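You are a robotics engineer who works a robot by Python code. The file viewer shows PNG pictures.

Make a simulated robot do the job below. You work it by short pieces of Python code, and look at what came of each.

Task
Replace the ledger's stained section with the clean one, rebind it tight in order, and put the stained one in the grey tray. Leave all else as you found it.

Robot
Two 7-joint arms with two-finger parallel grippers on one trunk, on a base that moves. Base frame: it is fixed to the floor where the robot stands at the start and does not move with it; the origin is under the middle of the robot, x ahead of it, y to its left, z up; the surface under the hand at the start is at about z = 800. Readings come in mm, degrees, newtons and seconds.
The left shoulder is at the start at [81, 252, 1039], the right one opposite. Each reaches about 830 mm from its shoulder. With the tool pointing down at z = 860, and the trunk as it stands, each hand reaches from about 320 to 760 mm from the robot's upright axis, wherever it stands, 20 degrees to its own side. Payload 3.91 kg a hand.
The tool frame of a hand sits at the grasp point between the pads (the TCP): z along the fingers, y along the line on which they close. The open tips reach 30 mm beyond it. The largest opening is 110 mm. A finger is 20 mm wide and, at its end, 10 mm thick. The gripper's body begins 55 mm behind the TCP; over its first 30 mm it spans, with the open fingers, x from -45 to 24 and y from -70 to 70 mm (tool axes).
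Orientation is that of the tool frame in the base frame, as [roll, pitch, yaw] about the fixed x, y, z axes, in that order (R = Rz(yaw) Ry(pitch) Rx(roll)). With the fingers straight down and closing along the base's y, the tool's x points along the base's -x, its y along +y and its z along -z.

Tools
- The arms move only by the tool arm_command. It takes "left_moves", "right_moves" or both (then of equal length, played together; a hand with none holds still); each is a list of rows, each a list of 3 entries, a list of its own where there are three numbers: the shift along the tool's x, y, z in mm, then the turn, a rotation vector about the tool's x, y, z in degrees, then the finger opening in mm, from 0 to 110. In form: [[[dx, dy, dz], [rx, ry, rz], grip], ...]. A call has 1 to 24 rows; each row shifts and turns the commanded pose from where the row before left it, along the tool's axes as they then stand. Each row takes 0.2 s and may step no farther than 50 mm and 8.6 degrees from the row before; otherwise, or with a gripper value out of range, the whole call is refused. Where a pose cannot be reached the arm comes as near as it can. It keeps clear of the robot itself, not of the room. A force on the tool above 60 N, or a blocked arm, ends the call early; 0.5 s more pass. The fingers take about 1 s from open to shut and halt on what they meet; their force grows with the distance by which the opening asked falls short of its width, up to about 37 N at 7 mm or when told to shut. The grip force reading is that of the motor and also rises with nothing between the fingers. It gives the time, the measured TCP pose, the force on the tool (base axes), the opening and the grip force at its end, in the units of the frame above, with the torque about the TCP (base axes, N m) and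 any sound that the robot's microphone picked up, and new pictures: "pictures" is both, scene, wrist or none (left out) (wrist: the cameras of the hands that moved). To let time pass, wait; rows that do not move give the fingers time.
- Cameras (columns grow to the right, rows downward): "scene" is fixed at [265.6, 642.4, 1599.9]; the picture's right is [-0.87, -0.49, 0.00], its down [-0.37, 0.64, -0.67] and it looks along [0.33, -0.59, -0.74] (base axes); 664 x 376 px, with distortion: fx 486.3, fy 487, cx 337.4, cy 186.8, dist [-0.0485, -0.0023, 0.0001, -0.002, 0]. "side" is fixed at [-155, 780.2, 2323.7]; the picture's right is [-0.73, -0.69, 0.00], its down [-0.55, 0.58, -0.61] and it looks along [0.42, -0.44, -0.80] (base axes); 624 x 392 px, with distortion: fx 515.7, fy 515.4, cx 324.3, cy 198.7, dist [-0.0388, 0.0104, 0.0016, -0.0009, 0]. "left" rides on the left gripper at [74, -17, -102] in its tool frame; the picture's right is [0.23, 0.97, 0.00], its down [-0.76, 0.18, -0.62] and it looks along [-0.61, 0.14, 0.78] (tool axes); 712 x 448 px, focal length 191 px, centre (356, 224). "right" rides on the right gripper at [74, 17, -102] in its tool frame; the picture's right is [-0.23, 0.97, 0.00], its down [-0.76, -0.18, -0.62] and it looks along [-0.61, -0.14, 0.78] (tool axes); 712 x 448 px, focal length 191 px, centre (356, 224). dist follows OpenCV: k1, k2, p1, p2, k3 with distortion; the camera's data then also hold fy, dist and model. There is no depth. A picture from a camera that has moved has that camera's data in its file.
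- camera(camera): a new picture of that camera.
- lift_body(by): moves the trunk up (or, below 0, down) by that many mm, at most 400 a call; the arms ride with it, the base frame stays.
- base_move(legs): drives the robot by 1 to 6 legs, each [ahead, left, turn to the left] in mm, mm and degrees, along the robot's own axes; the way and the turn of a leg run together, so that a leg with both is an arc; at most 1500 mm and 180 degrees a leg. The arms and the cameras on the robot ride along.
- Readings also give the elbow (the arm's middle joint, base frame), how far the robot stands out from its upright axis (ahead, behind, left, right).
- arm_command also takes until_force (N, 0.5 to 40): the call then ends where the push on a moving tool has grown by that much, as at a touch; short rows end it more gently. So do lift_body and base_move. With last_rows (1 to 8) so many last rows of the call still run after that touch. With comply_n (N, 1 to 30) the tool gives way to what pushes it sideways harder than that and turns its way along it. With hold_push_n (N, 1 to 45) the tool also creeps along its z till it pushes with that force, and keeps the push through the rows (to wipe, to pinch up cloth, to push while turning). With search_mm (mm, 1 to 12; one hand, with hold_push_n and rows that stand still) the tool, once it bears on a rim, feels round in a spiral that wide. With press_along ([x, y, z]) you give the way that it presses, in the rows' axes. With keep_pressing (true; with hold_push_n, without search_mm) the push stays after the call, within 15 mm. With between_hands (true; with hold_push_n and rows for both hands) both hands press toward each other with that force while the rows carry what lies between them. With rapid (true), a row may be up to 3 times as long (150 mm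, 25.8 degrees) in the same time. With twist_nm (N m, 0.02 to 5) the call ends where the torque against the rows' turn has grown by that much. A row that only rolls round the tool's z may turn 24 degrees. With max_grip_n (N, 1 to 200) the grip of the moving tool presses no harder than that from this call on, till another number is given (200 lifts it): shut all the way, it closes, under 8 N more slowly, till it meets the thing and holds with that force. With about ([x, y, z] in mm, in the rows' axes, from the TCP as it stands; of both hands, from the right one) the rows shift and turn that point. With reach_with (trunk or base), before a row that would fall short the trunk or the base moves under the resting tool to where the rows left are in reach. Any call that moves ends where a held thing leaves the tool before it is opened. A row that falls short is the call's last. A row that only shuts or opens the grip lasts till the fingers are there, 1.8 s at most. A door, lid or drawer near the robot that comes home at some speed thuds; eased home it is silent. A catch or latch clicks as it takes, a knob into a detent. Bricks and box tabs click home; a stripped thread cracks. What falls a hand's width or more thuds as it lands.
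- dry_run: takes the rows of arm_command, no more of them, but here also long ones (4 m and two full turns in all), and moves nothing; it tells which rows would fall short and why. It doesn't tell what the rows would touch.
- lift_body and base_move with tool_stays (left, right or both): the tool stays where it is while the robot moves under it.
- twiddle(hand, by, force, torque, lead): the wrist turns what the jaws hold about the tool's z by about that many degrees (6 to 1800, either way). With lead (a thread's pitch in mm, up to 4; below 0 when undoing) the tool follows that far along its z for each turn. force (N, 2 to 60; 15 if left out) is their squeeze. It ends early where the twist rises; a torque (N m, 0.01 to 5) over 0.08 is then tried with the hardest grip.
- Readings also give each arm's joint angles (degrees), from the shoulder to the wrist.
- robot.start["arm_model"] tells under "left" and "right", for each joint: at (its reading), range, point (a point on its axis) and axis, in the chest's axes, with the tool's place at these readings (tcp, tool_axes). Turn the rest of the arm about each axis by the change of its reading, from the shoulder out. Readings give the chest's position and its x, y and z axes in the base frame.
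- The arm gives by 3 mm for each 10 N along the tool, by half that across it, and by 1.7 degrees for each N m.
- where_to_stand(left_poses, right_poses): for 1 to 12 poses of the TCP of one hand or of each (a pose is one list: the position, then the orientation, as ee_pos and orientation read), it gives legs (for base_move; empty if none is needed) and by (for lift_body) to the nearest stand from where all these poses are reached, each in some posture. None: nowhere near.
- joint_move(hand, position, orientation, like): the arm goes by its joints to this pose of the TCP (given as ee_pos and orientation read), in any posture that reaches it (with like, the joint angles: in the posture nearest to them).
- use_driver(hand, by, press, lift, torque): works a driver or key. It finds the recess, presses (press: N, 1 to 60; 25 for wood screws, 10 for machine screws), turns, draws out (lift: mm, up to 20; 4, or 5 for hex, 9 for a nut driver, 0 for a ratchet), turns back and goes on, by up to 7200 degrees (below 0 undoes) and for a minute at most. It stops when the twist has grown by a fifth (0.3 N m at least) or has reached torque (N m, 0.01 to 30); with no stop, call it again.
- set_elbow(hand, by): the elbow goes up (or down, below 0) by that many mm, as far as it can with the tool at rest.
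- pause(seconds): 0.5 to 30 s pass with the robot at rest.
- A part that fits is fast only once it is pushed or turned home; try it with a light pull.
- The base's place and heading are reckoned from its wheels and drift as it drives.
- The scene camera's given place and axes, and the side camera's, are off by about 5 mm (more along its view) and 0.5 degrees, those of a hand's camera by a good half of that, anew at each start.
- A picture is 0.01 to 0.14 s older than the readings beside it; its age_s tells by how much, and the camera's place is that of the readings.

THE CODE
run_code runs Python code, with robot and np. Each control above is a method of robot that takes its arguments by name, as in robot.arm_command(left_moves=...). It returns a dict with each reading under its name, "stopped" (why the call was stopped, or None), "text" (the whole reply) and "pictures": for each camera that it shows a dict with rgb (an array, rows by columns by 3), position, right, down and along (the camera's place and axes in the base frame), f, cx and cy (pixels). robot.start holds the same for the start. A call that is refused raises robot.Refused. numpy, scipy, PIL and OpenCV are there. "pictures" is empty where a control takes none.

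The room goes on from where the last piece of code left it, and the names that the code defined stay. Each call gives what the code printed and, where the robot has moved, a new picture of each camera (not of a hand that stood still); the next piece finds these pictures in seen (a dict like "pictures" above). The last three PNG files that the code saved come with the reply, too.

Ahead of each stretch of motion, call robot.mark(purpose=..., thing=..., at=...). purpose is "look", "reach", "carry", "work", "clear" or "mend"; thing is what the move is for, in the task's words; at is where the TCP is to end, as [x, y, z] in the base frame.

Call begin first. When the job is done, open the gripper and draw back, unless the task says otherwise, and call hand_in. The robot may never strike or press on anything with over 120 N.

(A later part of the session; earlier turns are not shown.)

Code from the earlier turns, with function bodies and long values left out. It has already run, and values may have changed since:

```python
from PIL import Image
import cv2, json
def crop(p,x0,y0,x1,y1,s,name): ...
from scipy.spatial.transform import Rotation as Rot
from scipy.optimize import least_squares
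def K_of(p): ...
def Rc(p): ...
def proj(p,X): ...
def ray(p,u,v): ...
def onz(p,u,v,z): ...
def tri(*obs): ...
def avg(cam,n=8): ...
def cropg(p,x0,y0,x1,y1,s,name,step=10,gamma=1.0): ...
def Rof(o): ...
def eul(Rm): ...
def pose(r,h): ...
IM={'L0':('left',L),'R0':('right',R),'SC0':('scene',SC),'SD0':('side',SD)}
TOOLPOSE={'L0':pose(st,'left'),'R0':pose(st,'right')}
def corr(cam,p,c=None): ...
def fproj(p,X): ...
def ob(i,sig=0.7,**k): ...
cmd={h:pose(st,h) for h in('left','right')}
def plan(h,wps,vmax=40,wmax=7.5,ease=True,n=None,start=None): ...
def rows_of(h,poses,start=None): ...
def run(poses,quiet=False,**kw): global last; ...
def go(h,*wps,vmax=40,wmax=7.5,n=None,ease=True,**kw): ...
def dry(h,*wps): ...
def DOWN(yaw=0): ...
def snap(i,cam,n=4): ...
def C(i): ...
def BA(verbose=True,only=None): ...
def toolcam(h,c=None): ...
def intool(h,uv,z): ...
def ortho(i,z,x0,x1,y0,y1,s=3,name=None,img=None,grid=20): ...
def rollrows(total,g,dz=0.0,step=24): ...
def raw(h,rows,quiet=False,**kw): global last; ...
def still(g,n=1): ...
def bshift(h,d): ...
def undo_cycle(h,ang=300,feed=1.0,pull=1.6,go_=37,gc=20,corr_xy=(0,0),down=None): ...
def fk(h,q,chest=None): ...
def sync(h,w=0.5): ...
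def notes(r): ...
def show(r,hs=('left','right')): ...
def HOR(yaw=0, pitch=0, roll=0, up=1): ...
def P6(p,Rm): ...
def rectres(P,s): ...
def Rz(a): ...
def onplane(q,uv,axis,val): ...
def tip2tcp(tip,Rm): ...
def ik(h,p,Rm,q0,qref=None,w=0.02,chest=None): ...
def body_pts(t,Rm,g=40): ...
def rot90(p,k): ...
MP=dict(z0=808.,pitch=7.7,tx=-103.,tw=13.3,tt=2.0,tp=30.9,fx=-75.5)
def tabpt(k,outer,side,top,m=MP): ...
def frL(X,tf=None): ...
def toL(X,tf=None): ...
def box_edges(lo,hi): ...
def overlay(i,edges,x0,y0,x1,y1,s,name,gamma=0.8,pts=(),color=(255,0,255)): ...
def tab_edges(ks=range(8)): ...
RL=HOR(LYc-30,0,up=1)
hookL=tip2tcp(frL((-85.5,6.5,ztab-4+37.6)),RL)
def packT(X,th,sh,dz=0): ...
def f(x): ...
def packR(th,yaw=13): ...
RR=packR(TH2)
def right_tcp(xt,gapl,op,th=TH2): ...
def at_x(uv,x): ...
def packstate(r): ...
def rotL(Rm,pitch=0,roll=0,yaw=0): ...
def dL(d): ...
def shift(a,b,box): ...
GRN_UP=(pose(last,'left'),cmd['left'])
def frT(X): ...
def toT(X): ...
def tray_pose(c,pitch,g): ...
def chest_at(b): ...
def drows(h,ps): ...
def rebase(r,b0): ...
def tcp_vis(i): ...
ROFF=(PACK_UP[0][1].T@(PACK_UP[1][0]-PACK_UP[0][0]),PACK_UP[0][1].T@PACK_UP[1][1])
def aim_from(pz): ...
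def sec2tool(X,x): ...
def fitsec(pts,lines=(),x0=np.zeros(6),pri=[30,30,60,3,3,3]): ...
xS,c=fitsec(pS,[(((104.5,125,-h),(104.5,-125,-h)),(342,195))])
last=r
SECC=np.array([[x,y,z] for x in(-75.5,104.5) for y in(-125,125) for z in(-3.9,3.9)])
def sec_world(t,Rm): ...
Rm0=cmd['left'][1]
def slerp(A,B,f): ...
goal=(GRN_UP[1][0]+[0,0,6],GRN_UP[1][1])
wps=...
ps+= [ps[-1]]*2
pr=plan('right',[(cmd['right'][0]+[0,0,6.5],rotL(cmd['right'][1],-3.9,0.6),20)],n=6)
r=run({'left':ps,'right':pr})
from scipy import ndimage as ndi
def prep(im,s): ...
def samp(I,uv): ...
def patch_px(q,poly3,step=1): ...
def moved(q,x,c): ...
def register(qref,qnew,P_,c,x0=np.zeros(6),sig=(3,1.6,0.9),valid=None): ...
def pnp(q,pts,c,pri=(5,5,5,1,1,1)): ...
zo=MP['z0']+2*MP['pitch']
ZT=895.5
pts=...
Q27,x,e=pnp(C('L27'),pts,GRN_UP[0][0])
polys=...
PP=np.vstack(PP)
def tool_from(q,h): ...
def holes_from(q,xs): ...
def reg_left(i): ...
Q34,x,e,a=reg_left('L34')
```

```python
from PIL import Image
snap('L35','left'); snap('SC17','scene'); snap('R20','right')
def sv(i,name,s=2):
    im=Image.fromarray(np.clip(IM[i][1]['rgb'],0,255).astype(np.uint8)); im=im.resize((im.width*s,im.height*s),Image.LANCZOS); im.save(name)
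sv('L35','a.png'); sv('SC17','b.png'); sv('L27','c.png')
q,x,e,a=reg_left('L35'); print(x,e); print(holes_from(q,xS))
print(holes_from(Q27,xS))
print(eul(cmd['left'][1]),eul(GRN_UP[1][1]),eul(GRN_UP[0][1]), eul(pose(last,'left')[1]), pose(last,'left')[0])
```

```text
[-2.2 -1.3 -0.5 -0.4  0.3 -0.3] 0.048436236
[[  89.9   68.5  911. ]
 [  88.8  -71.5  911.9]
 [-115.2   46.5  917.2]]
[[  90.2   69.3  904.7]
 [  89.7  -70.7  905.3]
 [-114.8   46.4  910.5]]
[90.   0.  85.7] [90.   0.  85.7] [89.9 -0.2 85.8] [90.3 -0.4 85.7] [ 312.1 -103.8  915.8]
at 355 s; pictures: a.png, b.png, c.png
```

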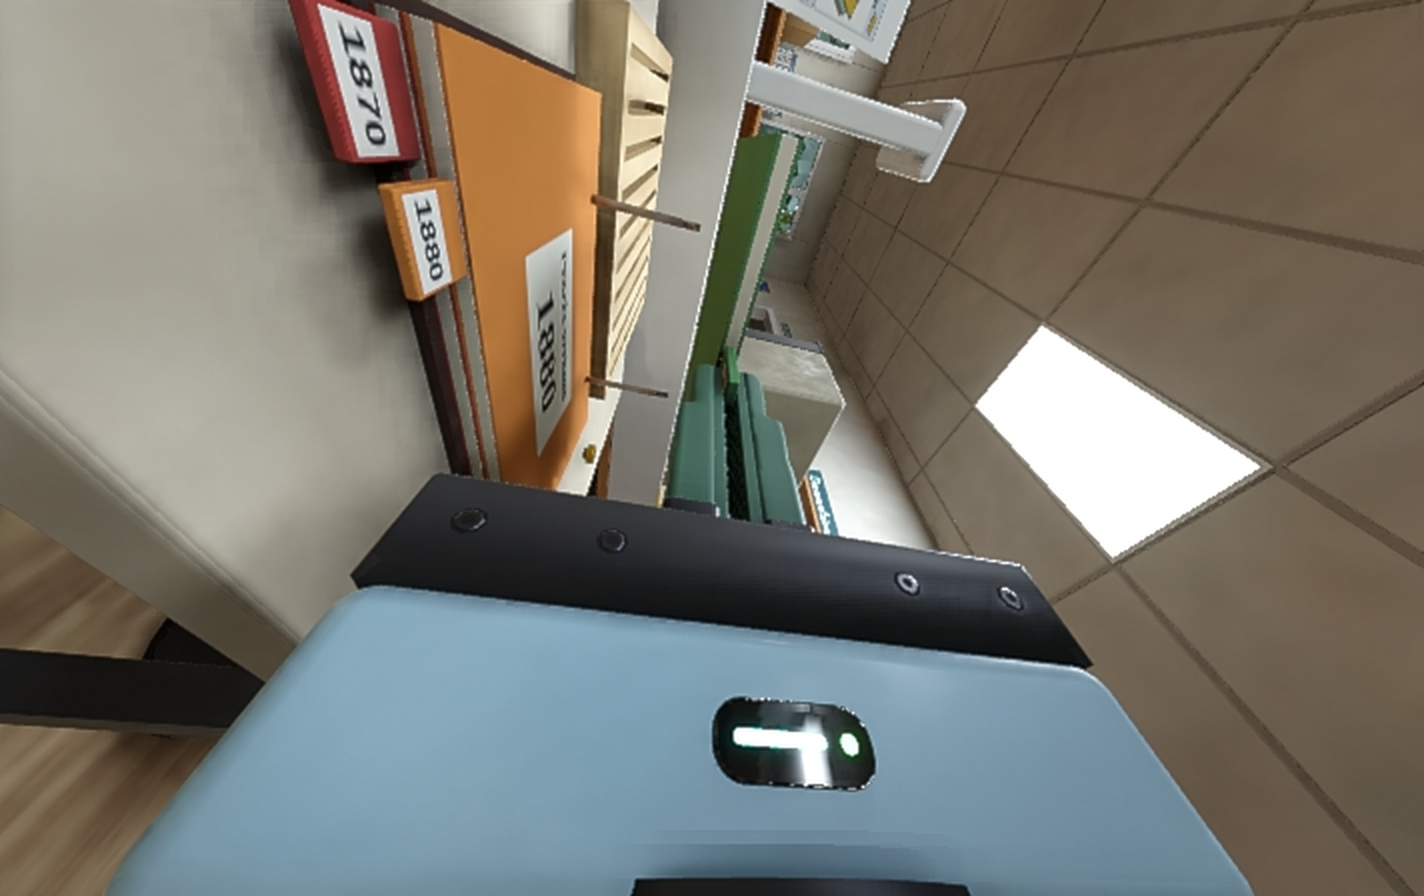

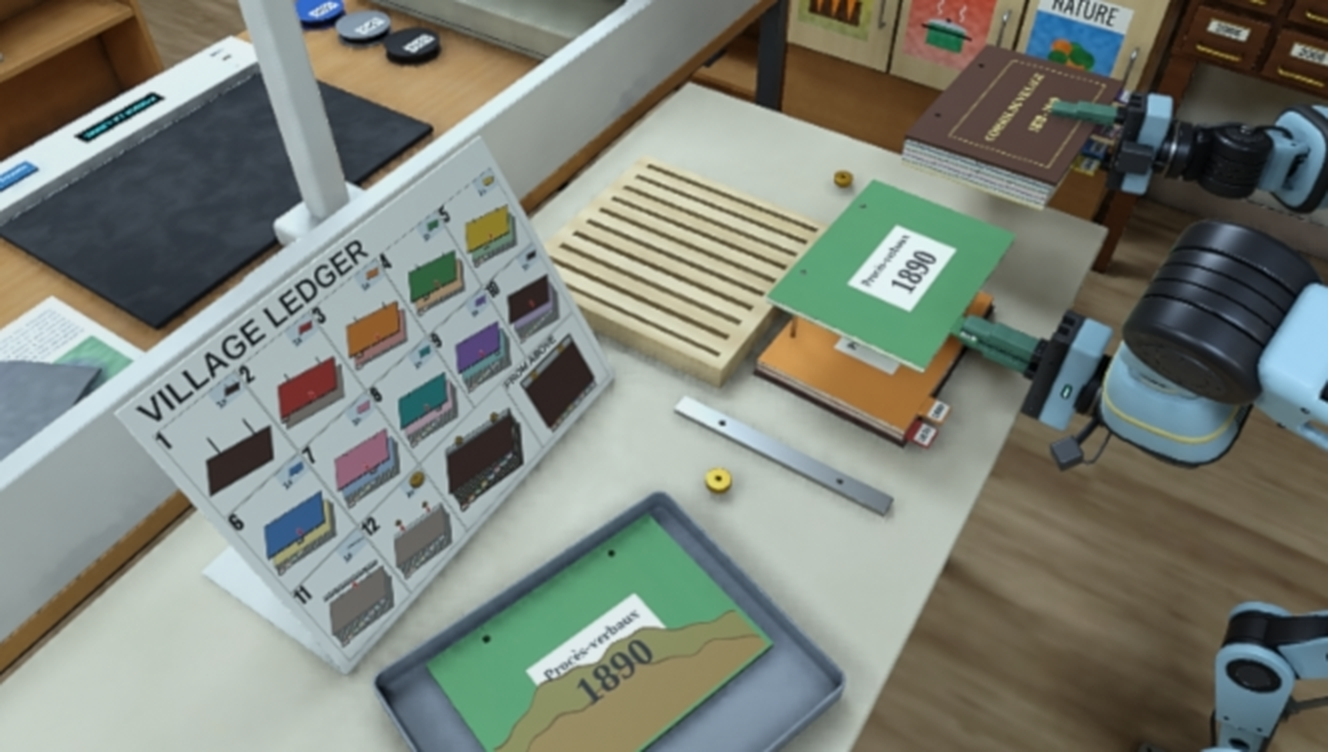

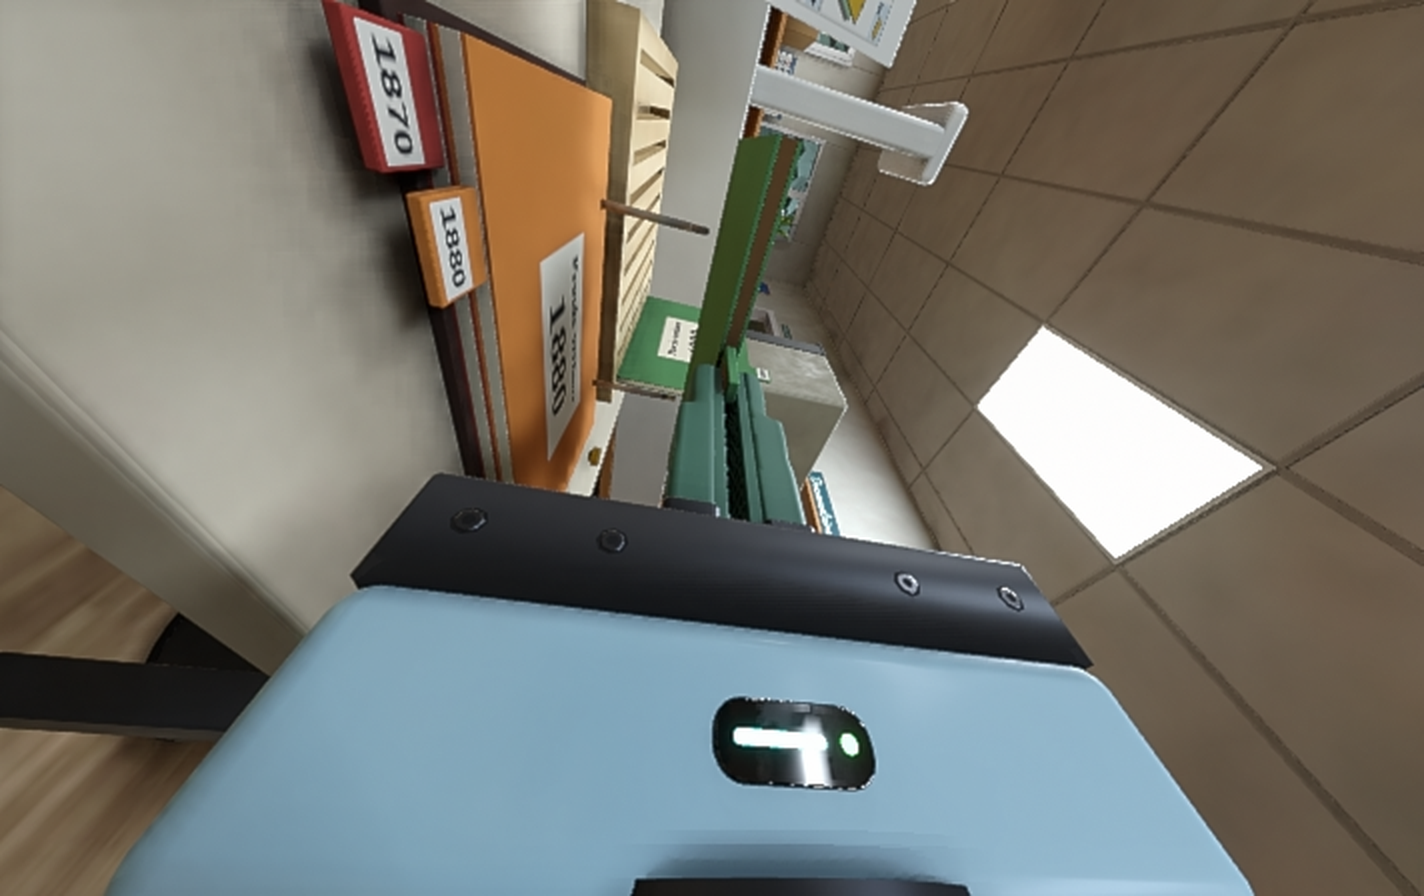

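```python
robot.mark(purpose='carry',thing='clean section onto the posts',at=[313,-104,826])
p,Rm=cmd['left']; R1=rotL(Rm,yaw=0.18); p1=p+dL([0.6,0,-9]); 
ps=plan('left',[(p1,R1),(p1+[0,0,-22],R1)],vmax=4,wmax=3)
ps=ps+[ps[-1]]
r=run({'left':ps},until_force=2.5)
print(r['text'])
snap('L36','left'); sv('L36','a.png')
q,x,e,a=reg_left('L36'); print(x,e); print(holes_from(q,xS))
```

```text
t 356.7 stopped stopped in row 7 (left hand): the force on the tool changed by as much as was asked; the commanded pose now lies on the row's line, as far along as the tool got []
  left [313.1, -104.8, 898.5] [89.2, 0.1, 85.5] F [1.1, -0.6, -1.0] T [0.0, -0.04, -0.05] open 3.4 36.8 q [118.9, -0.6, -141.3, 105.3, -1.9, -101.6, 51.2]
   >> left joints allow a turn about the tool's z of: [230.0, -210.0]
   >> stopped in row 7 (left hand): the force on the tool changed by as much as was asked; the commanded pose now lies on the row's line, as far along as the tool got
t: 356.7
left_ee_pos: [313.1, -104.8, 898.5]
left_orientation: [89.2, 0.1, 85.5]
left_wrist_force: [1.1, -0.6, -1.0]
left_torque: [0.0, -0.04, -0.05]
left_opening: 3.4
left_grip_force: 36.8
left_joint angles: [118.9, -0.6, -141.3, 105.3, -1.9, -101.6, 51.2]
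left_elbow: [166.3, 98.1, 1134.2]
right_ee_pos: [330.2, -483.1, 935.8]
right_orientation: [-94.8, -0.1, -81.6]
right_wrist_force: [-0.8, 0.1, -15.8]
right_torque: [-0.15, 1.04, 0.0]
right_opening: 45.3
right_grip_force: 36.5
right_joint angles: [32.9, 61.3, -25.3, 117.2, -25.0, -27.5, -6.9]
right_elbow: [-119.9, -667.9, 974.3]
left joints allow a turn about the tool's z of: [230.0, -210.0]
trunk travel left (down, up): [-404.0, 110.0]
robot x, y, heading: [-227.8, -128.8, 0.1]
stands out: [595.0, 288.0, 317.0, 619.0]
chest position: [-182.6, -130.5, 1152.0]
chest axes: [[0.8967, 0.0, -0.4427], [0.0003, 1.0, 0.0006], [0.4427, -0.0007, 0.8967]]
stopped in row 7 (left hand): the force on the tool changed by as much as was asked; the commanded pose now lies on the row's line, as far along as the tool got
[-3.2 -1.1  0.3 -0.2  0.1 -0.2] 0.07380476
[[  90.8   67.6  896.9]
 [  89.5  -72.4  897.9]
 [-114.5   45.9  899.7]]
at 358 s; pictures: scene, right, left, side, a.png
```

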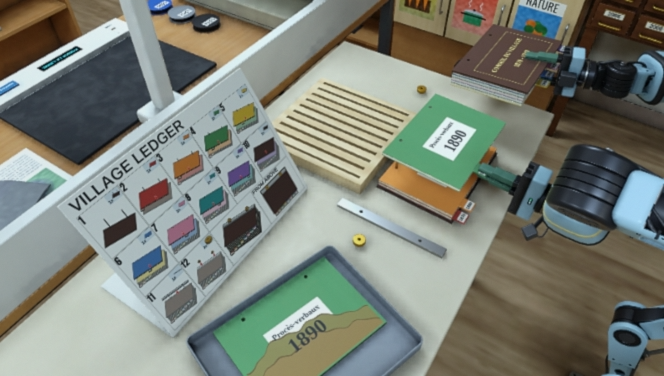

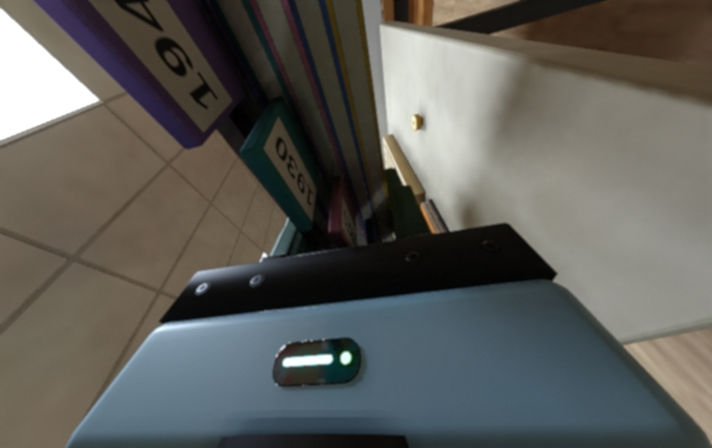

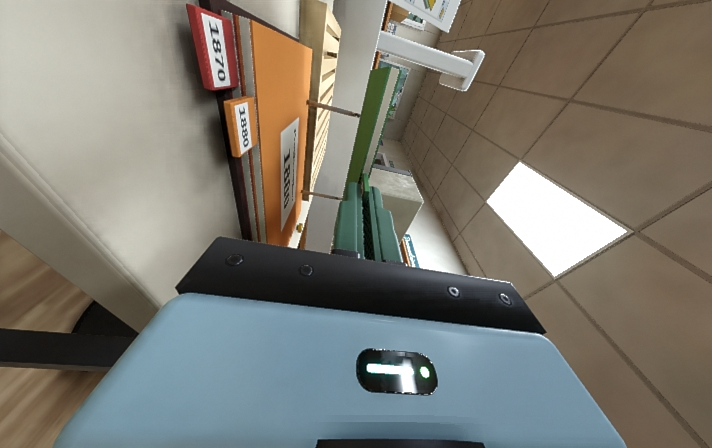

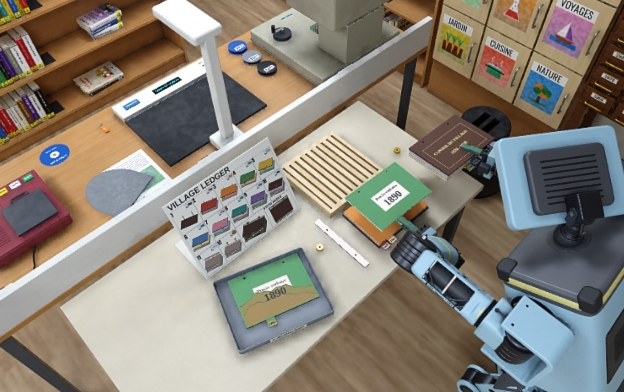

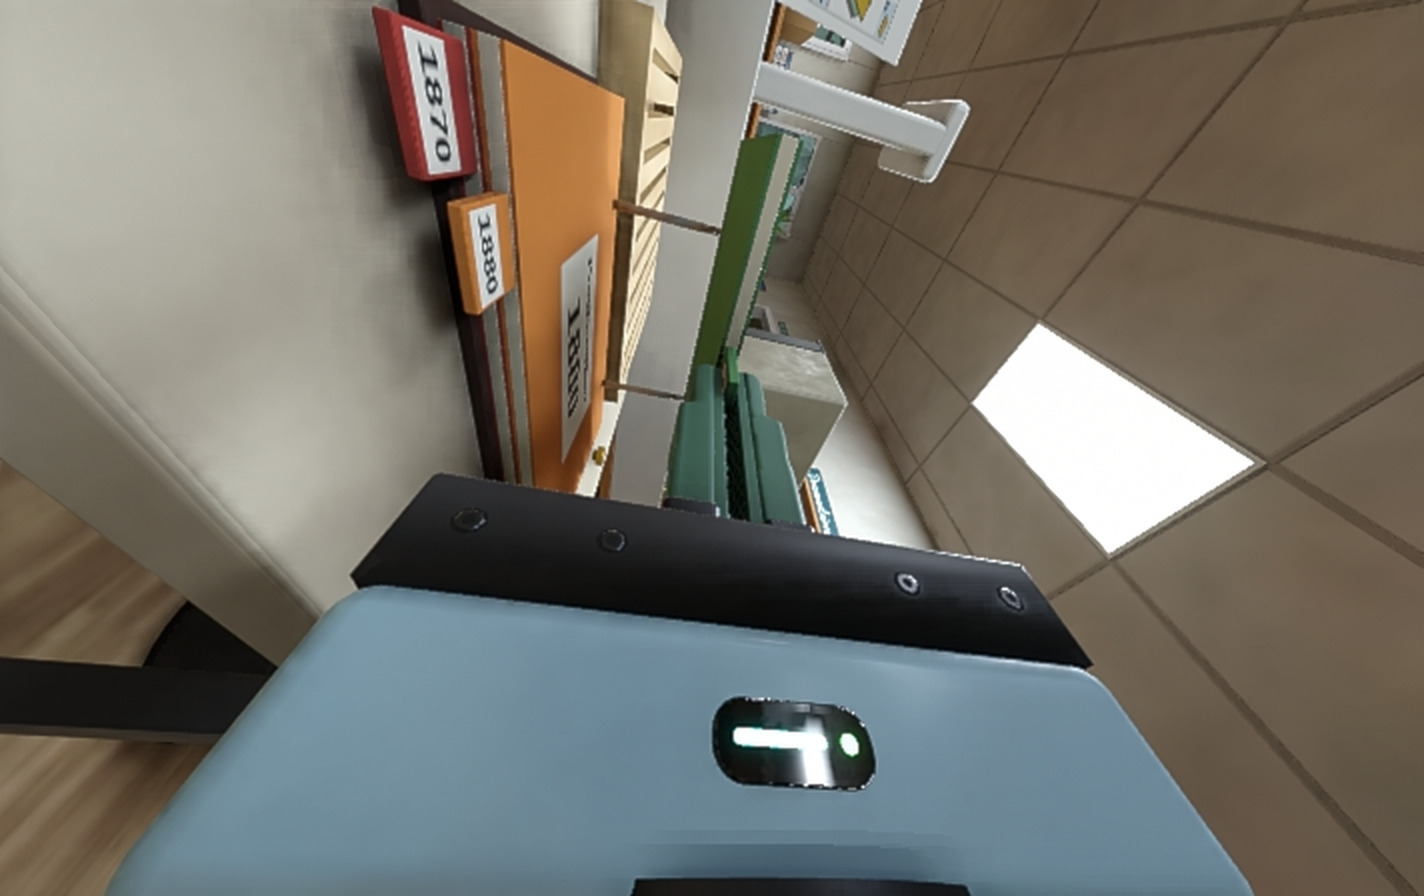

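```python
cmd['right']=aim_from(pose(last,'right'))
p,Rm=cmd['left']
r=raw('left',[[bshift('left',dL([-0.1,1.7,0])),[0,0,0],0],[bshift('left',[0,0,-1.5]),[0,0,0],0]]+still(0,2))
snap('L37','left'); sv('L37','a.png')
q,x,e,a=reg_left('L37'); print(x,e); print(holes_from(q,xS)); packstate(r)
```

```text
t 360.7 stopped None []
  left [313.5, -103.6, 896.6] [90.3, -0.3, 85.9] F [0.6, 0.4, -2.3] T [0.13, 0.29, 0.08] open 3.4 36.8 q [117.8, 1.8, -138.8, 106.1, -3.3, -100.9, 47.8]
   >> left joints allow a turn about the tool's z of: [230.0, -210.0]
   mean [0.72, -0.15, -2.33] elbow [166.1, 112.1, 1125.6]
[-2.5 -2.9 -0.7 -0.2  0.3 -0.4] 0.09096331
[[  90.4   70.   891.6]
 [  89.7  -70.   892. ]
 [-114.6   47.5  898. ]]
tcp [ -68.4 -327.7  936.8] yaw,pitch,roll [-0.36, 4.73, -1.3] F [ -0.2  -0.  -15. ] T [-0.25, 1.0, 0.02] open 45.3 37.3
at 362 s; pictures: scene, side, a.png
```

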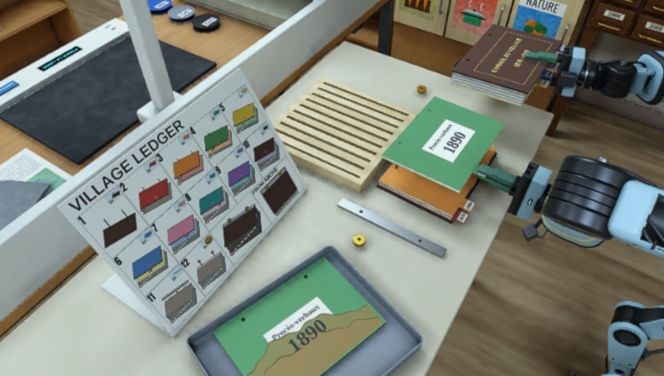

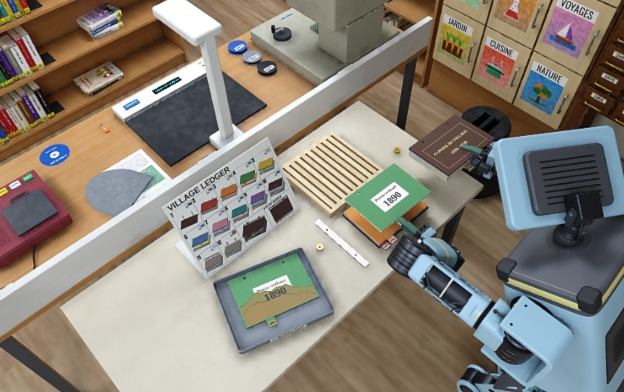

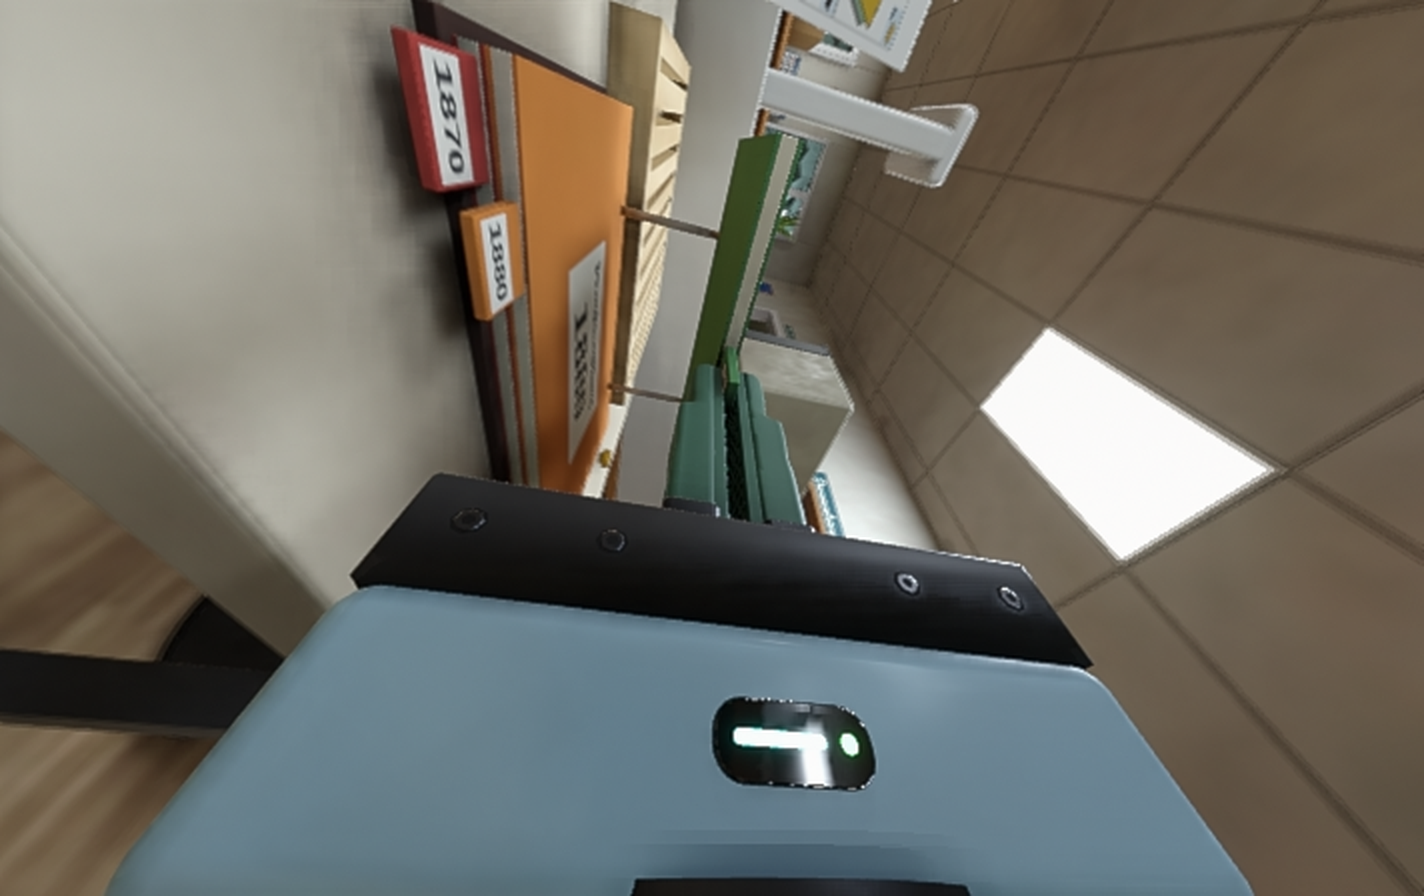

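```python
p,Rm=cmd['left']; print(p,eul(Rm))
ps=plan('left',[(p+dL([0,-0.4,0])+[0,0,-35],Rm),(np.r_[(p+dL([0,-0.5,0]))[:2],827.0],Rm)],vmax=5,wmax=3)
ps=ps+[ps[-1]]*2
r=run({'left':ps},until_force=5)
print(r.get('left_mean force'))
snap('L38','left'); sv('L38','a.png')
packstate(r)
```

```text
[ 313.1 -103.1  897. ] [89.2  0.1 85.5]
t 368.3 stopped None []
  left [311.7, -103.7, 827.7] [90.0, 0.1, 86.0] F [3.1, 0.5, -1.5] T [0.06, 0.28, 0.08] open 3.4 37.3 q [94.5, 11.6, -122.6, 95.6, -27.0, -94.4, 31.9]
   >> left joints allow a turn about the tool's z of: [220.0, -190.0]
[1.31, -0.1, -2.32]
tcp [ -68.1 -327.7  936.9] yaw,pitch,roll [-0.25, 4.65, -1.18] F [ -0.   -0.2 -15.2] T [-0.2, 0.99, 0.02] open 45.3 36.9
at 369 s; pictures: scene, left, side, a.png
```

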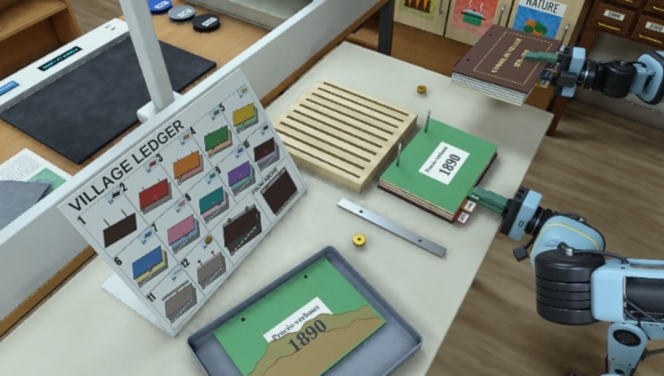

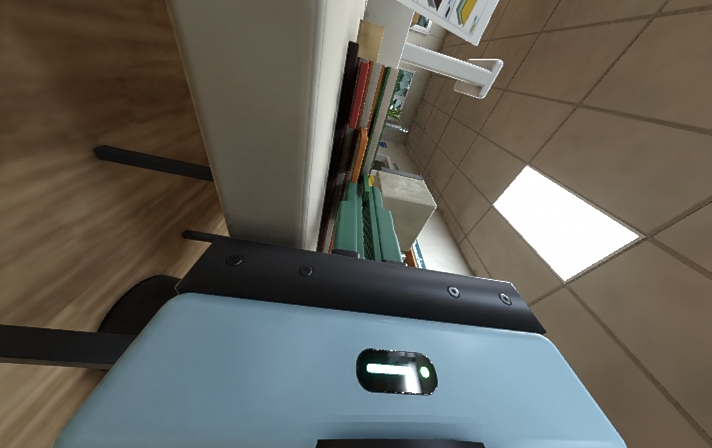

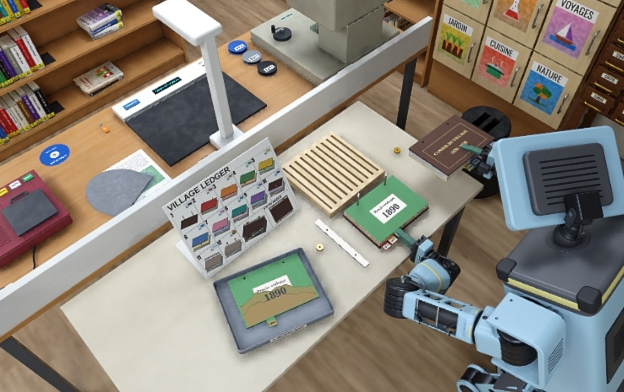

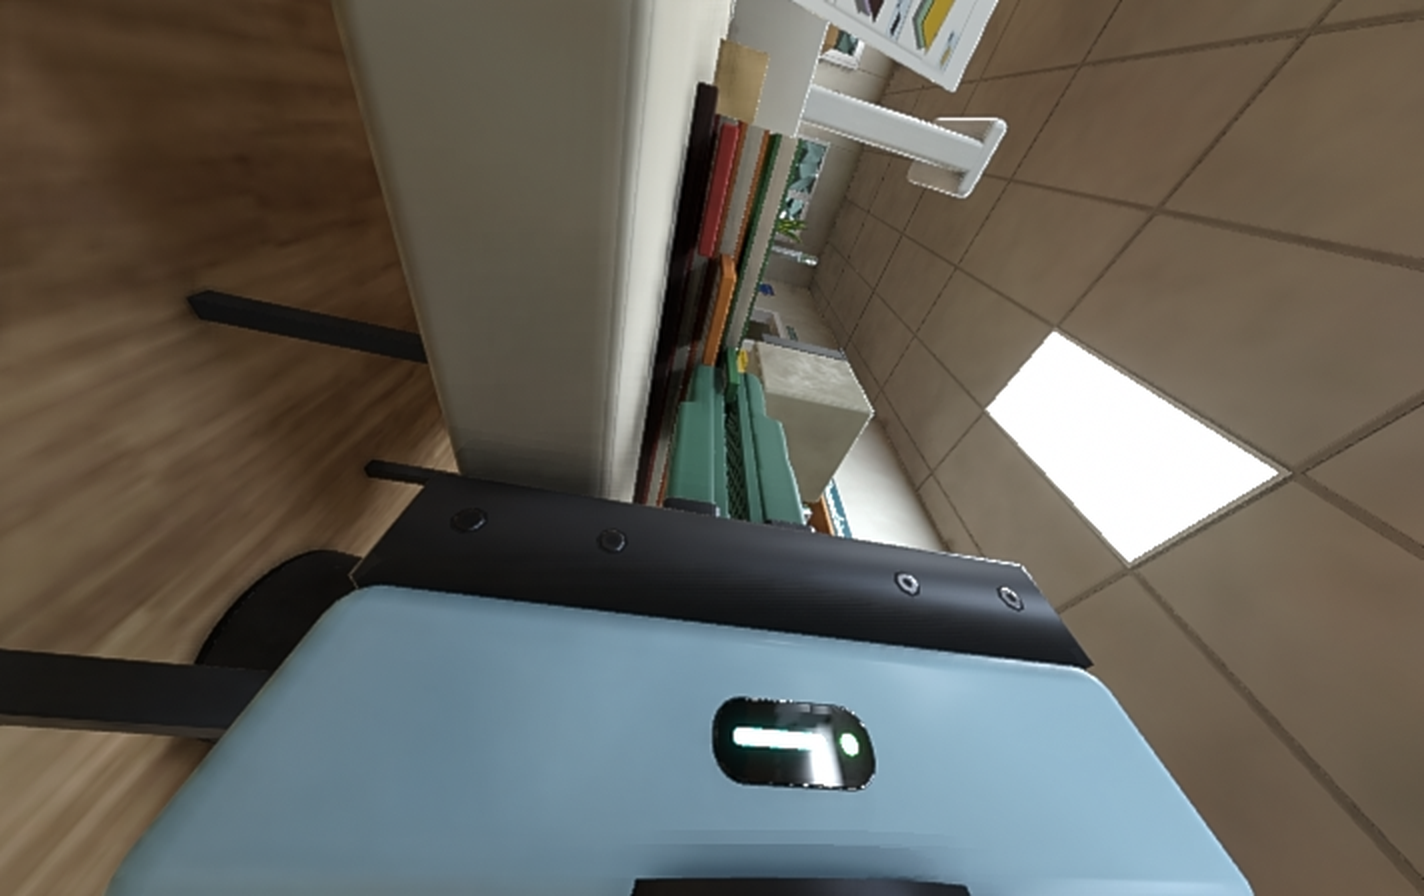

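```python
r=raw('left',[[bshift('left',[0.3,0,-2.3]),[0,0,0],0]]+still(0,1),quiet=True); print(r['left_ee_pos'],r['left_wrist_force'],r['left_torque'])
robot.mark(purpose='clear',thing='clean section',at=[275,-101,826])
r=raw('left',still(14,2)+[[[0,0,-6],[0,0,0],14],[[0,0,-14],[0,0,0],14],[[0,0,-14],[0,0,0],14],[[0,0,-6],[0,0,0],14]])
snap('L39','left'); sv('L39','a.png'); snap('SC18','scene'); sv('SC18','b.png')
print(hookL, eul(RL), eul(RR), ROFF)
```

```text
[310.9, -105.0, 825.6] [1.0, 0.1, -1.2] [0.07, 0.14, 0.11]
t 374.5 stopped None []
  left [271.2, -100.9, 825.9] [90.0, -0.3, 86.0] F [0.1, 0.3, 0.0] T [0.02, 0.0, 0.01] open 13.4 0.1 q [89.3, 14.4, -119.8, 101.6, -32.9, -98.4, 26.1]
   >> left joints allow a turn about the tool's z of: [220.0, -180.0]
   mean None elbow [119.3, 178.0, 978.1]
[ 313.6 -131.6  865. ] [90.   0.  55.7] [-95.9   1.4 -81.4] (array([ 0.6, -2.9, -1.1]), array([[ 1., -0., -0.],
       [ 0.,  1., -0.],
       [ 0.,  0.,  1.]]))
at 377 s; pictures: scene, left, side, a.png, b.png
```

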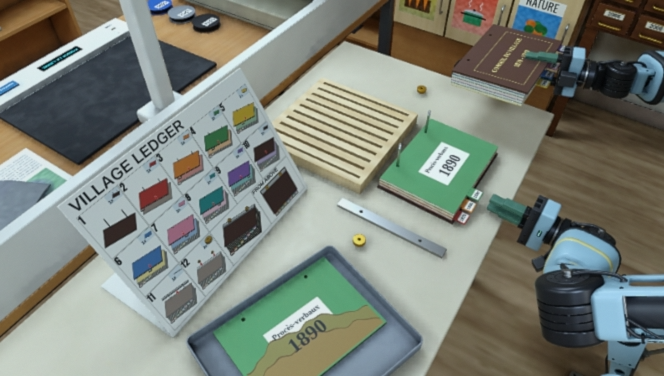

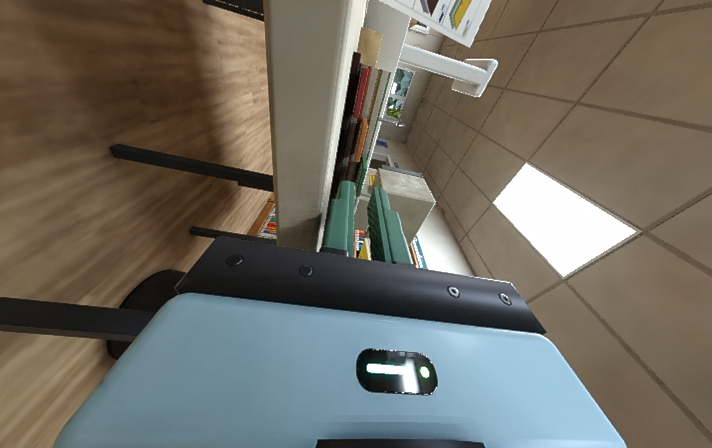

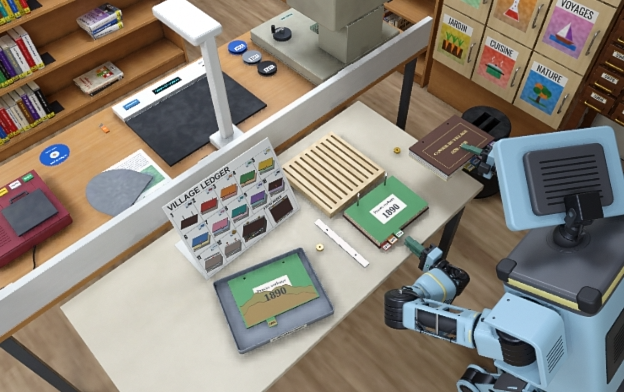

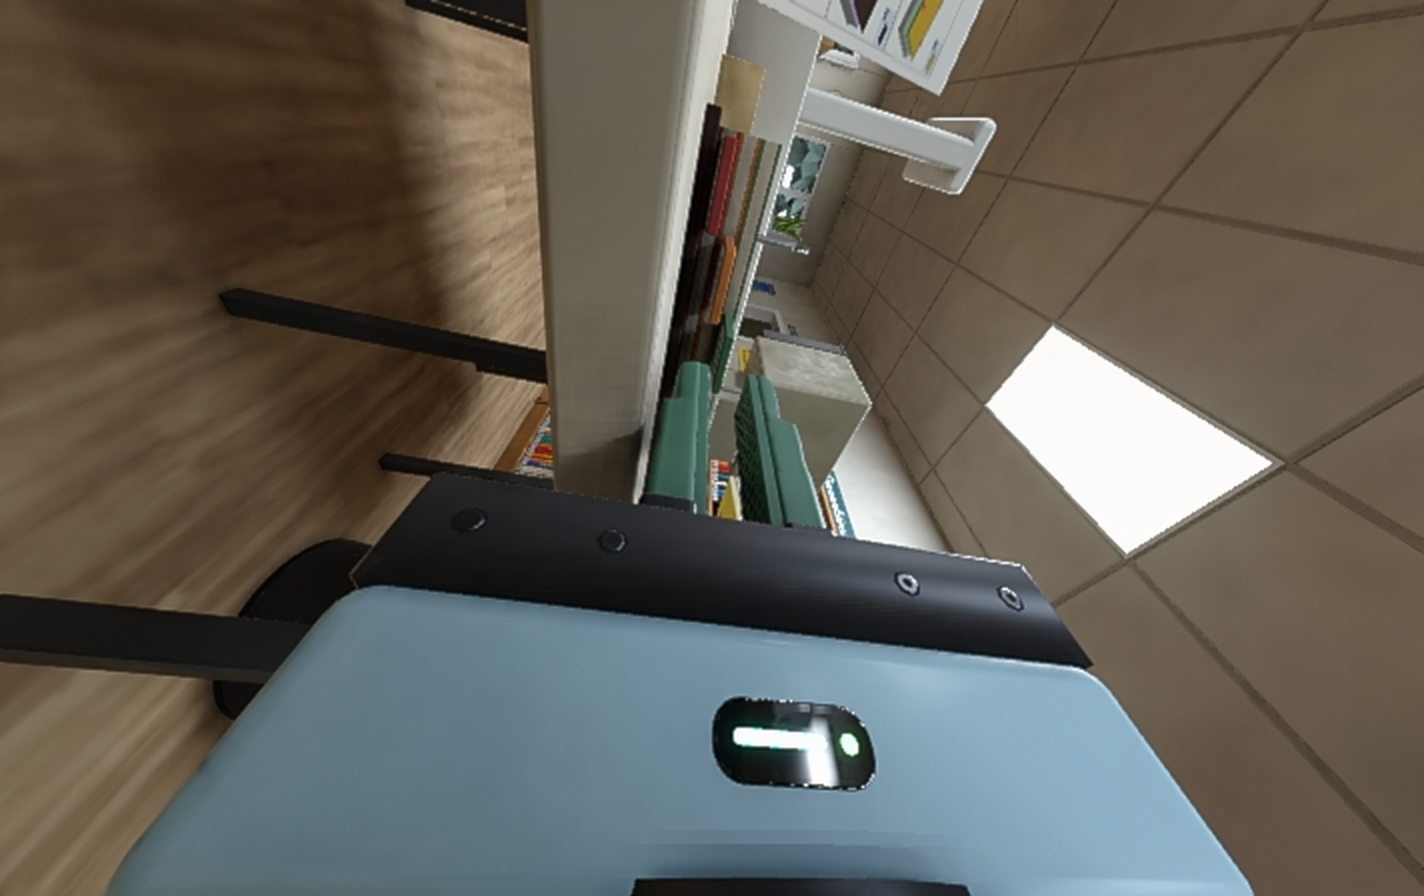

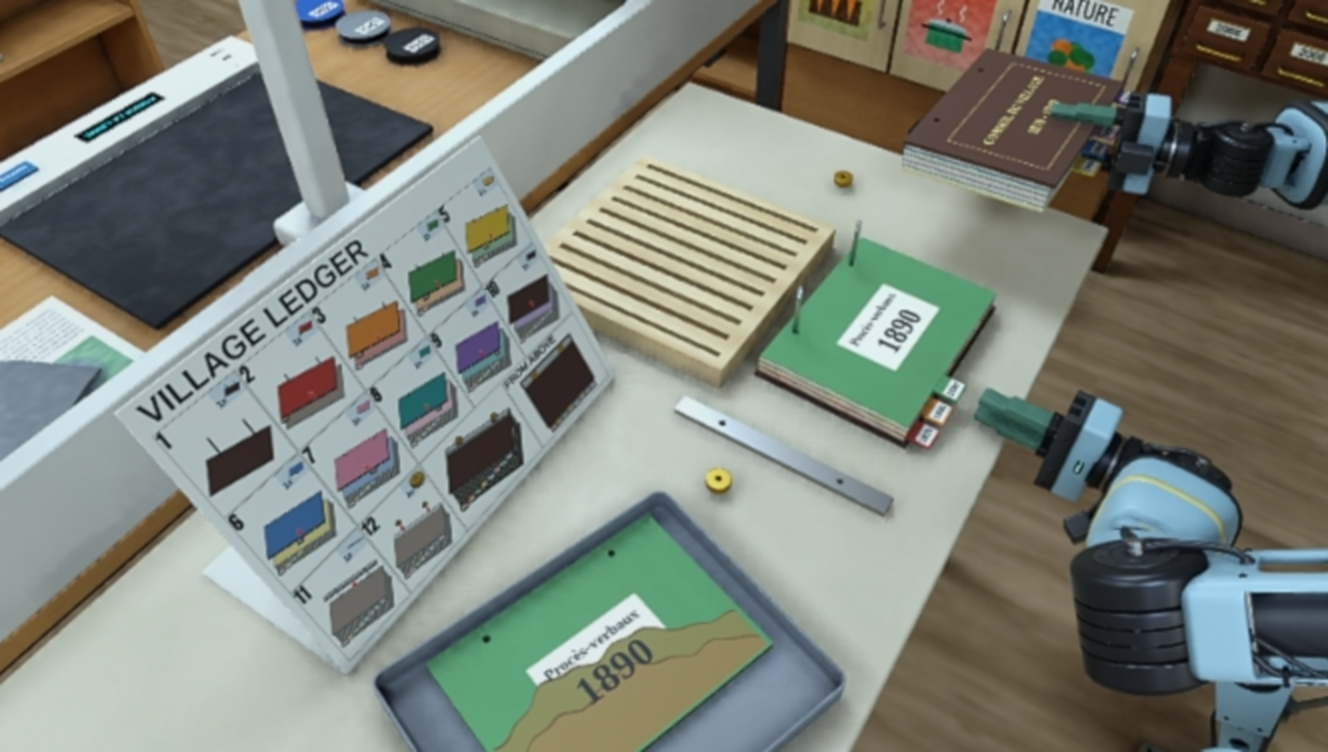

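```python
sv('R17','a.png'); sv('SC10','b.png'); sv('L26','c.png')
print(TOOLPOSE['R17'][0],eul(TOOLPOSE['R17'][1]), C('R17')['position'], tool_from(C('R17'),'right')[0])
for k in ['L22','L23','L24','L25','L26']: print(k,TOOLPOSE[k][0],eul(TOOLPOSE[k][1]))
for k in ['R13','R14','R15','R16','R17','R18','R19']: print(k,TOOLPOSE[k][0],eul(TOOLPOSE[k][1]))
print(cmd['right'][0],eul(cmd['right'][1]),last['right_ee_pos'],last['right_orientation'])
```

```text
[ 365.3 -173.5  934.6] [-93.    0.5 -81.4] [ 274.3 -258.1  918.3] [ 364.3 -174.6  933.3]
L22 [ 273.9 -105.7  883.3] [90.  -0.3 55.9]
L23 [ 274.  -106.   883.4] [90.  -0.3 55.9]
L24 [ 281.3 -103.   827.2] [90.2  0.3 85.7]
L25 [ 312.3 -107.2  825.7] [89.8  0.1 85.6]
L26 [ 312.3 -107.4  873.9] [89.9 -0.2 85.8]
R13 [ 367.1 -173.5  873. ] [-95.7   1.5 -81.2]
R14 [ 366.9 -174.2  867.6] [-95.6   1.4 -81.3]
R15 [ 365.5 -172.9  871. ] [-94.4   0.6 -81.4]
R16 [ 366.8 -174.2  891.1] [-92.9   0.6 -81.3]
R17 [ 365.3 -173.5  934.6] [-93.    0.5 -81.4]
R18 [ 330.  -481.1  937.8] [-94.9   0.6 -81.4]
R19 [ 354.6 -792.5  941.6] [ -93.     0.4 -102.8]
[ 329.4 -483.8  938.7] [-92.8  -0.1 -81.5] [330.2, -482.9, 936.3] [-94.8, -0.1, -81.5]
at 377 s; pictures: a.png, b.png, c.png
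```

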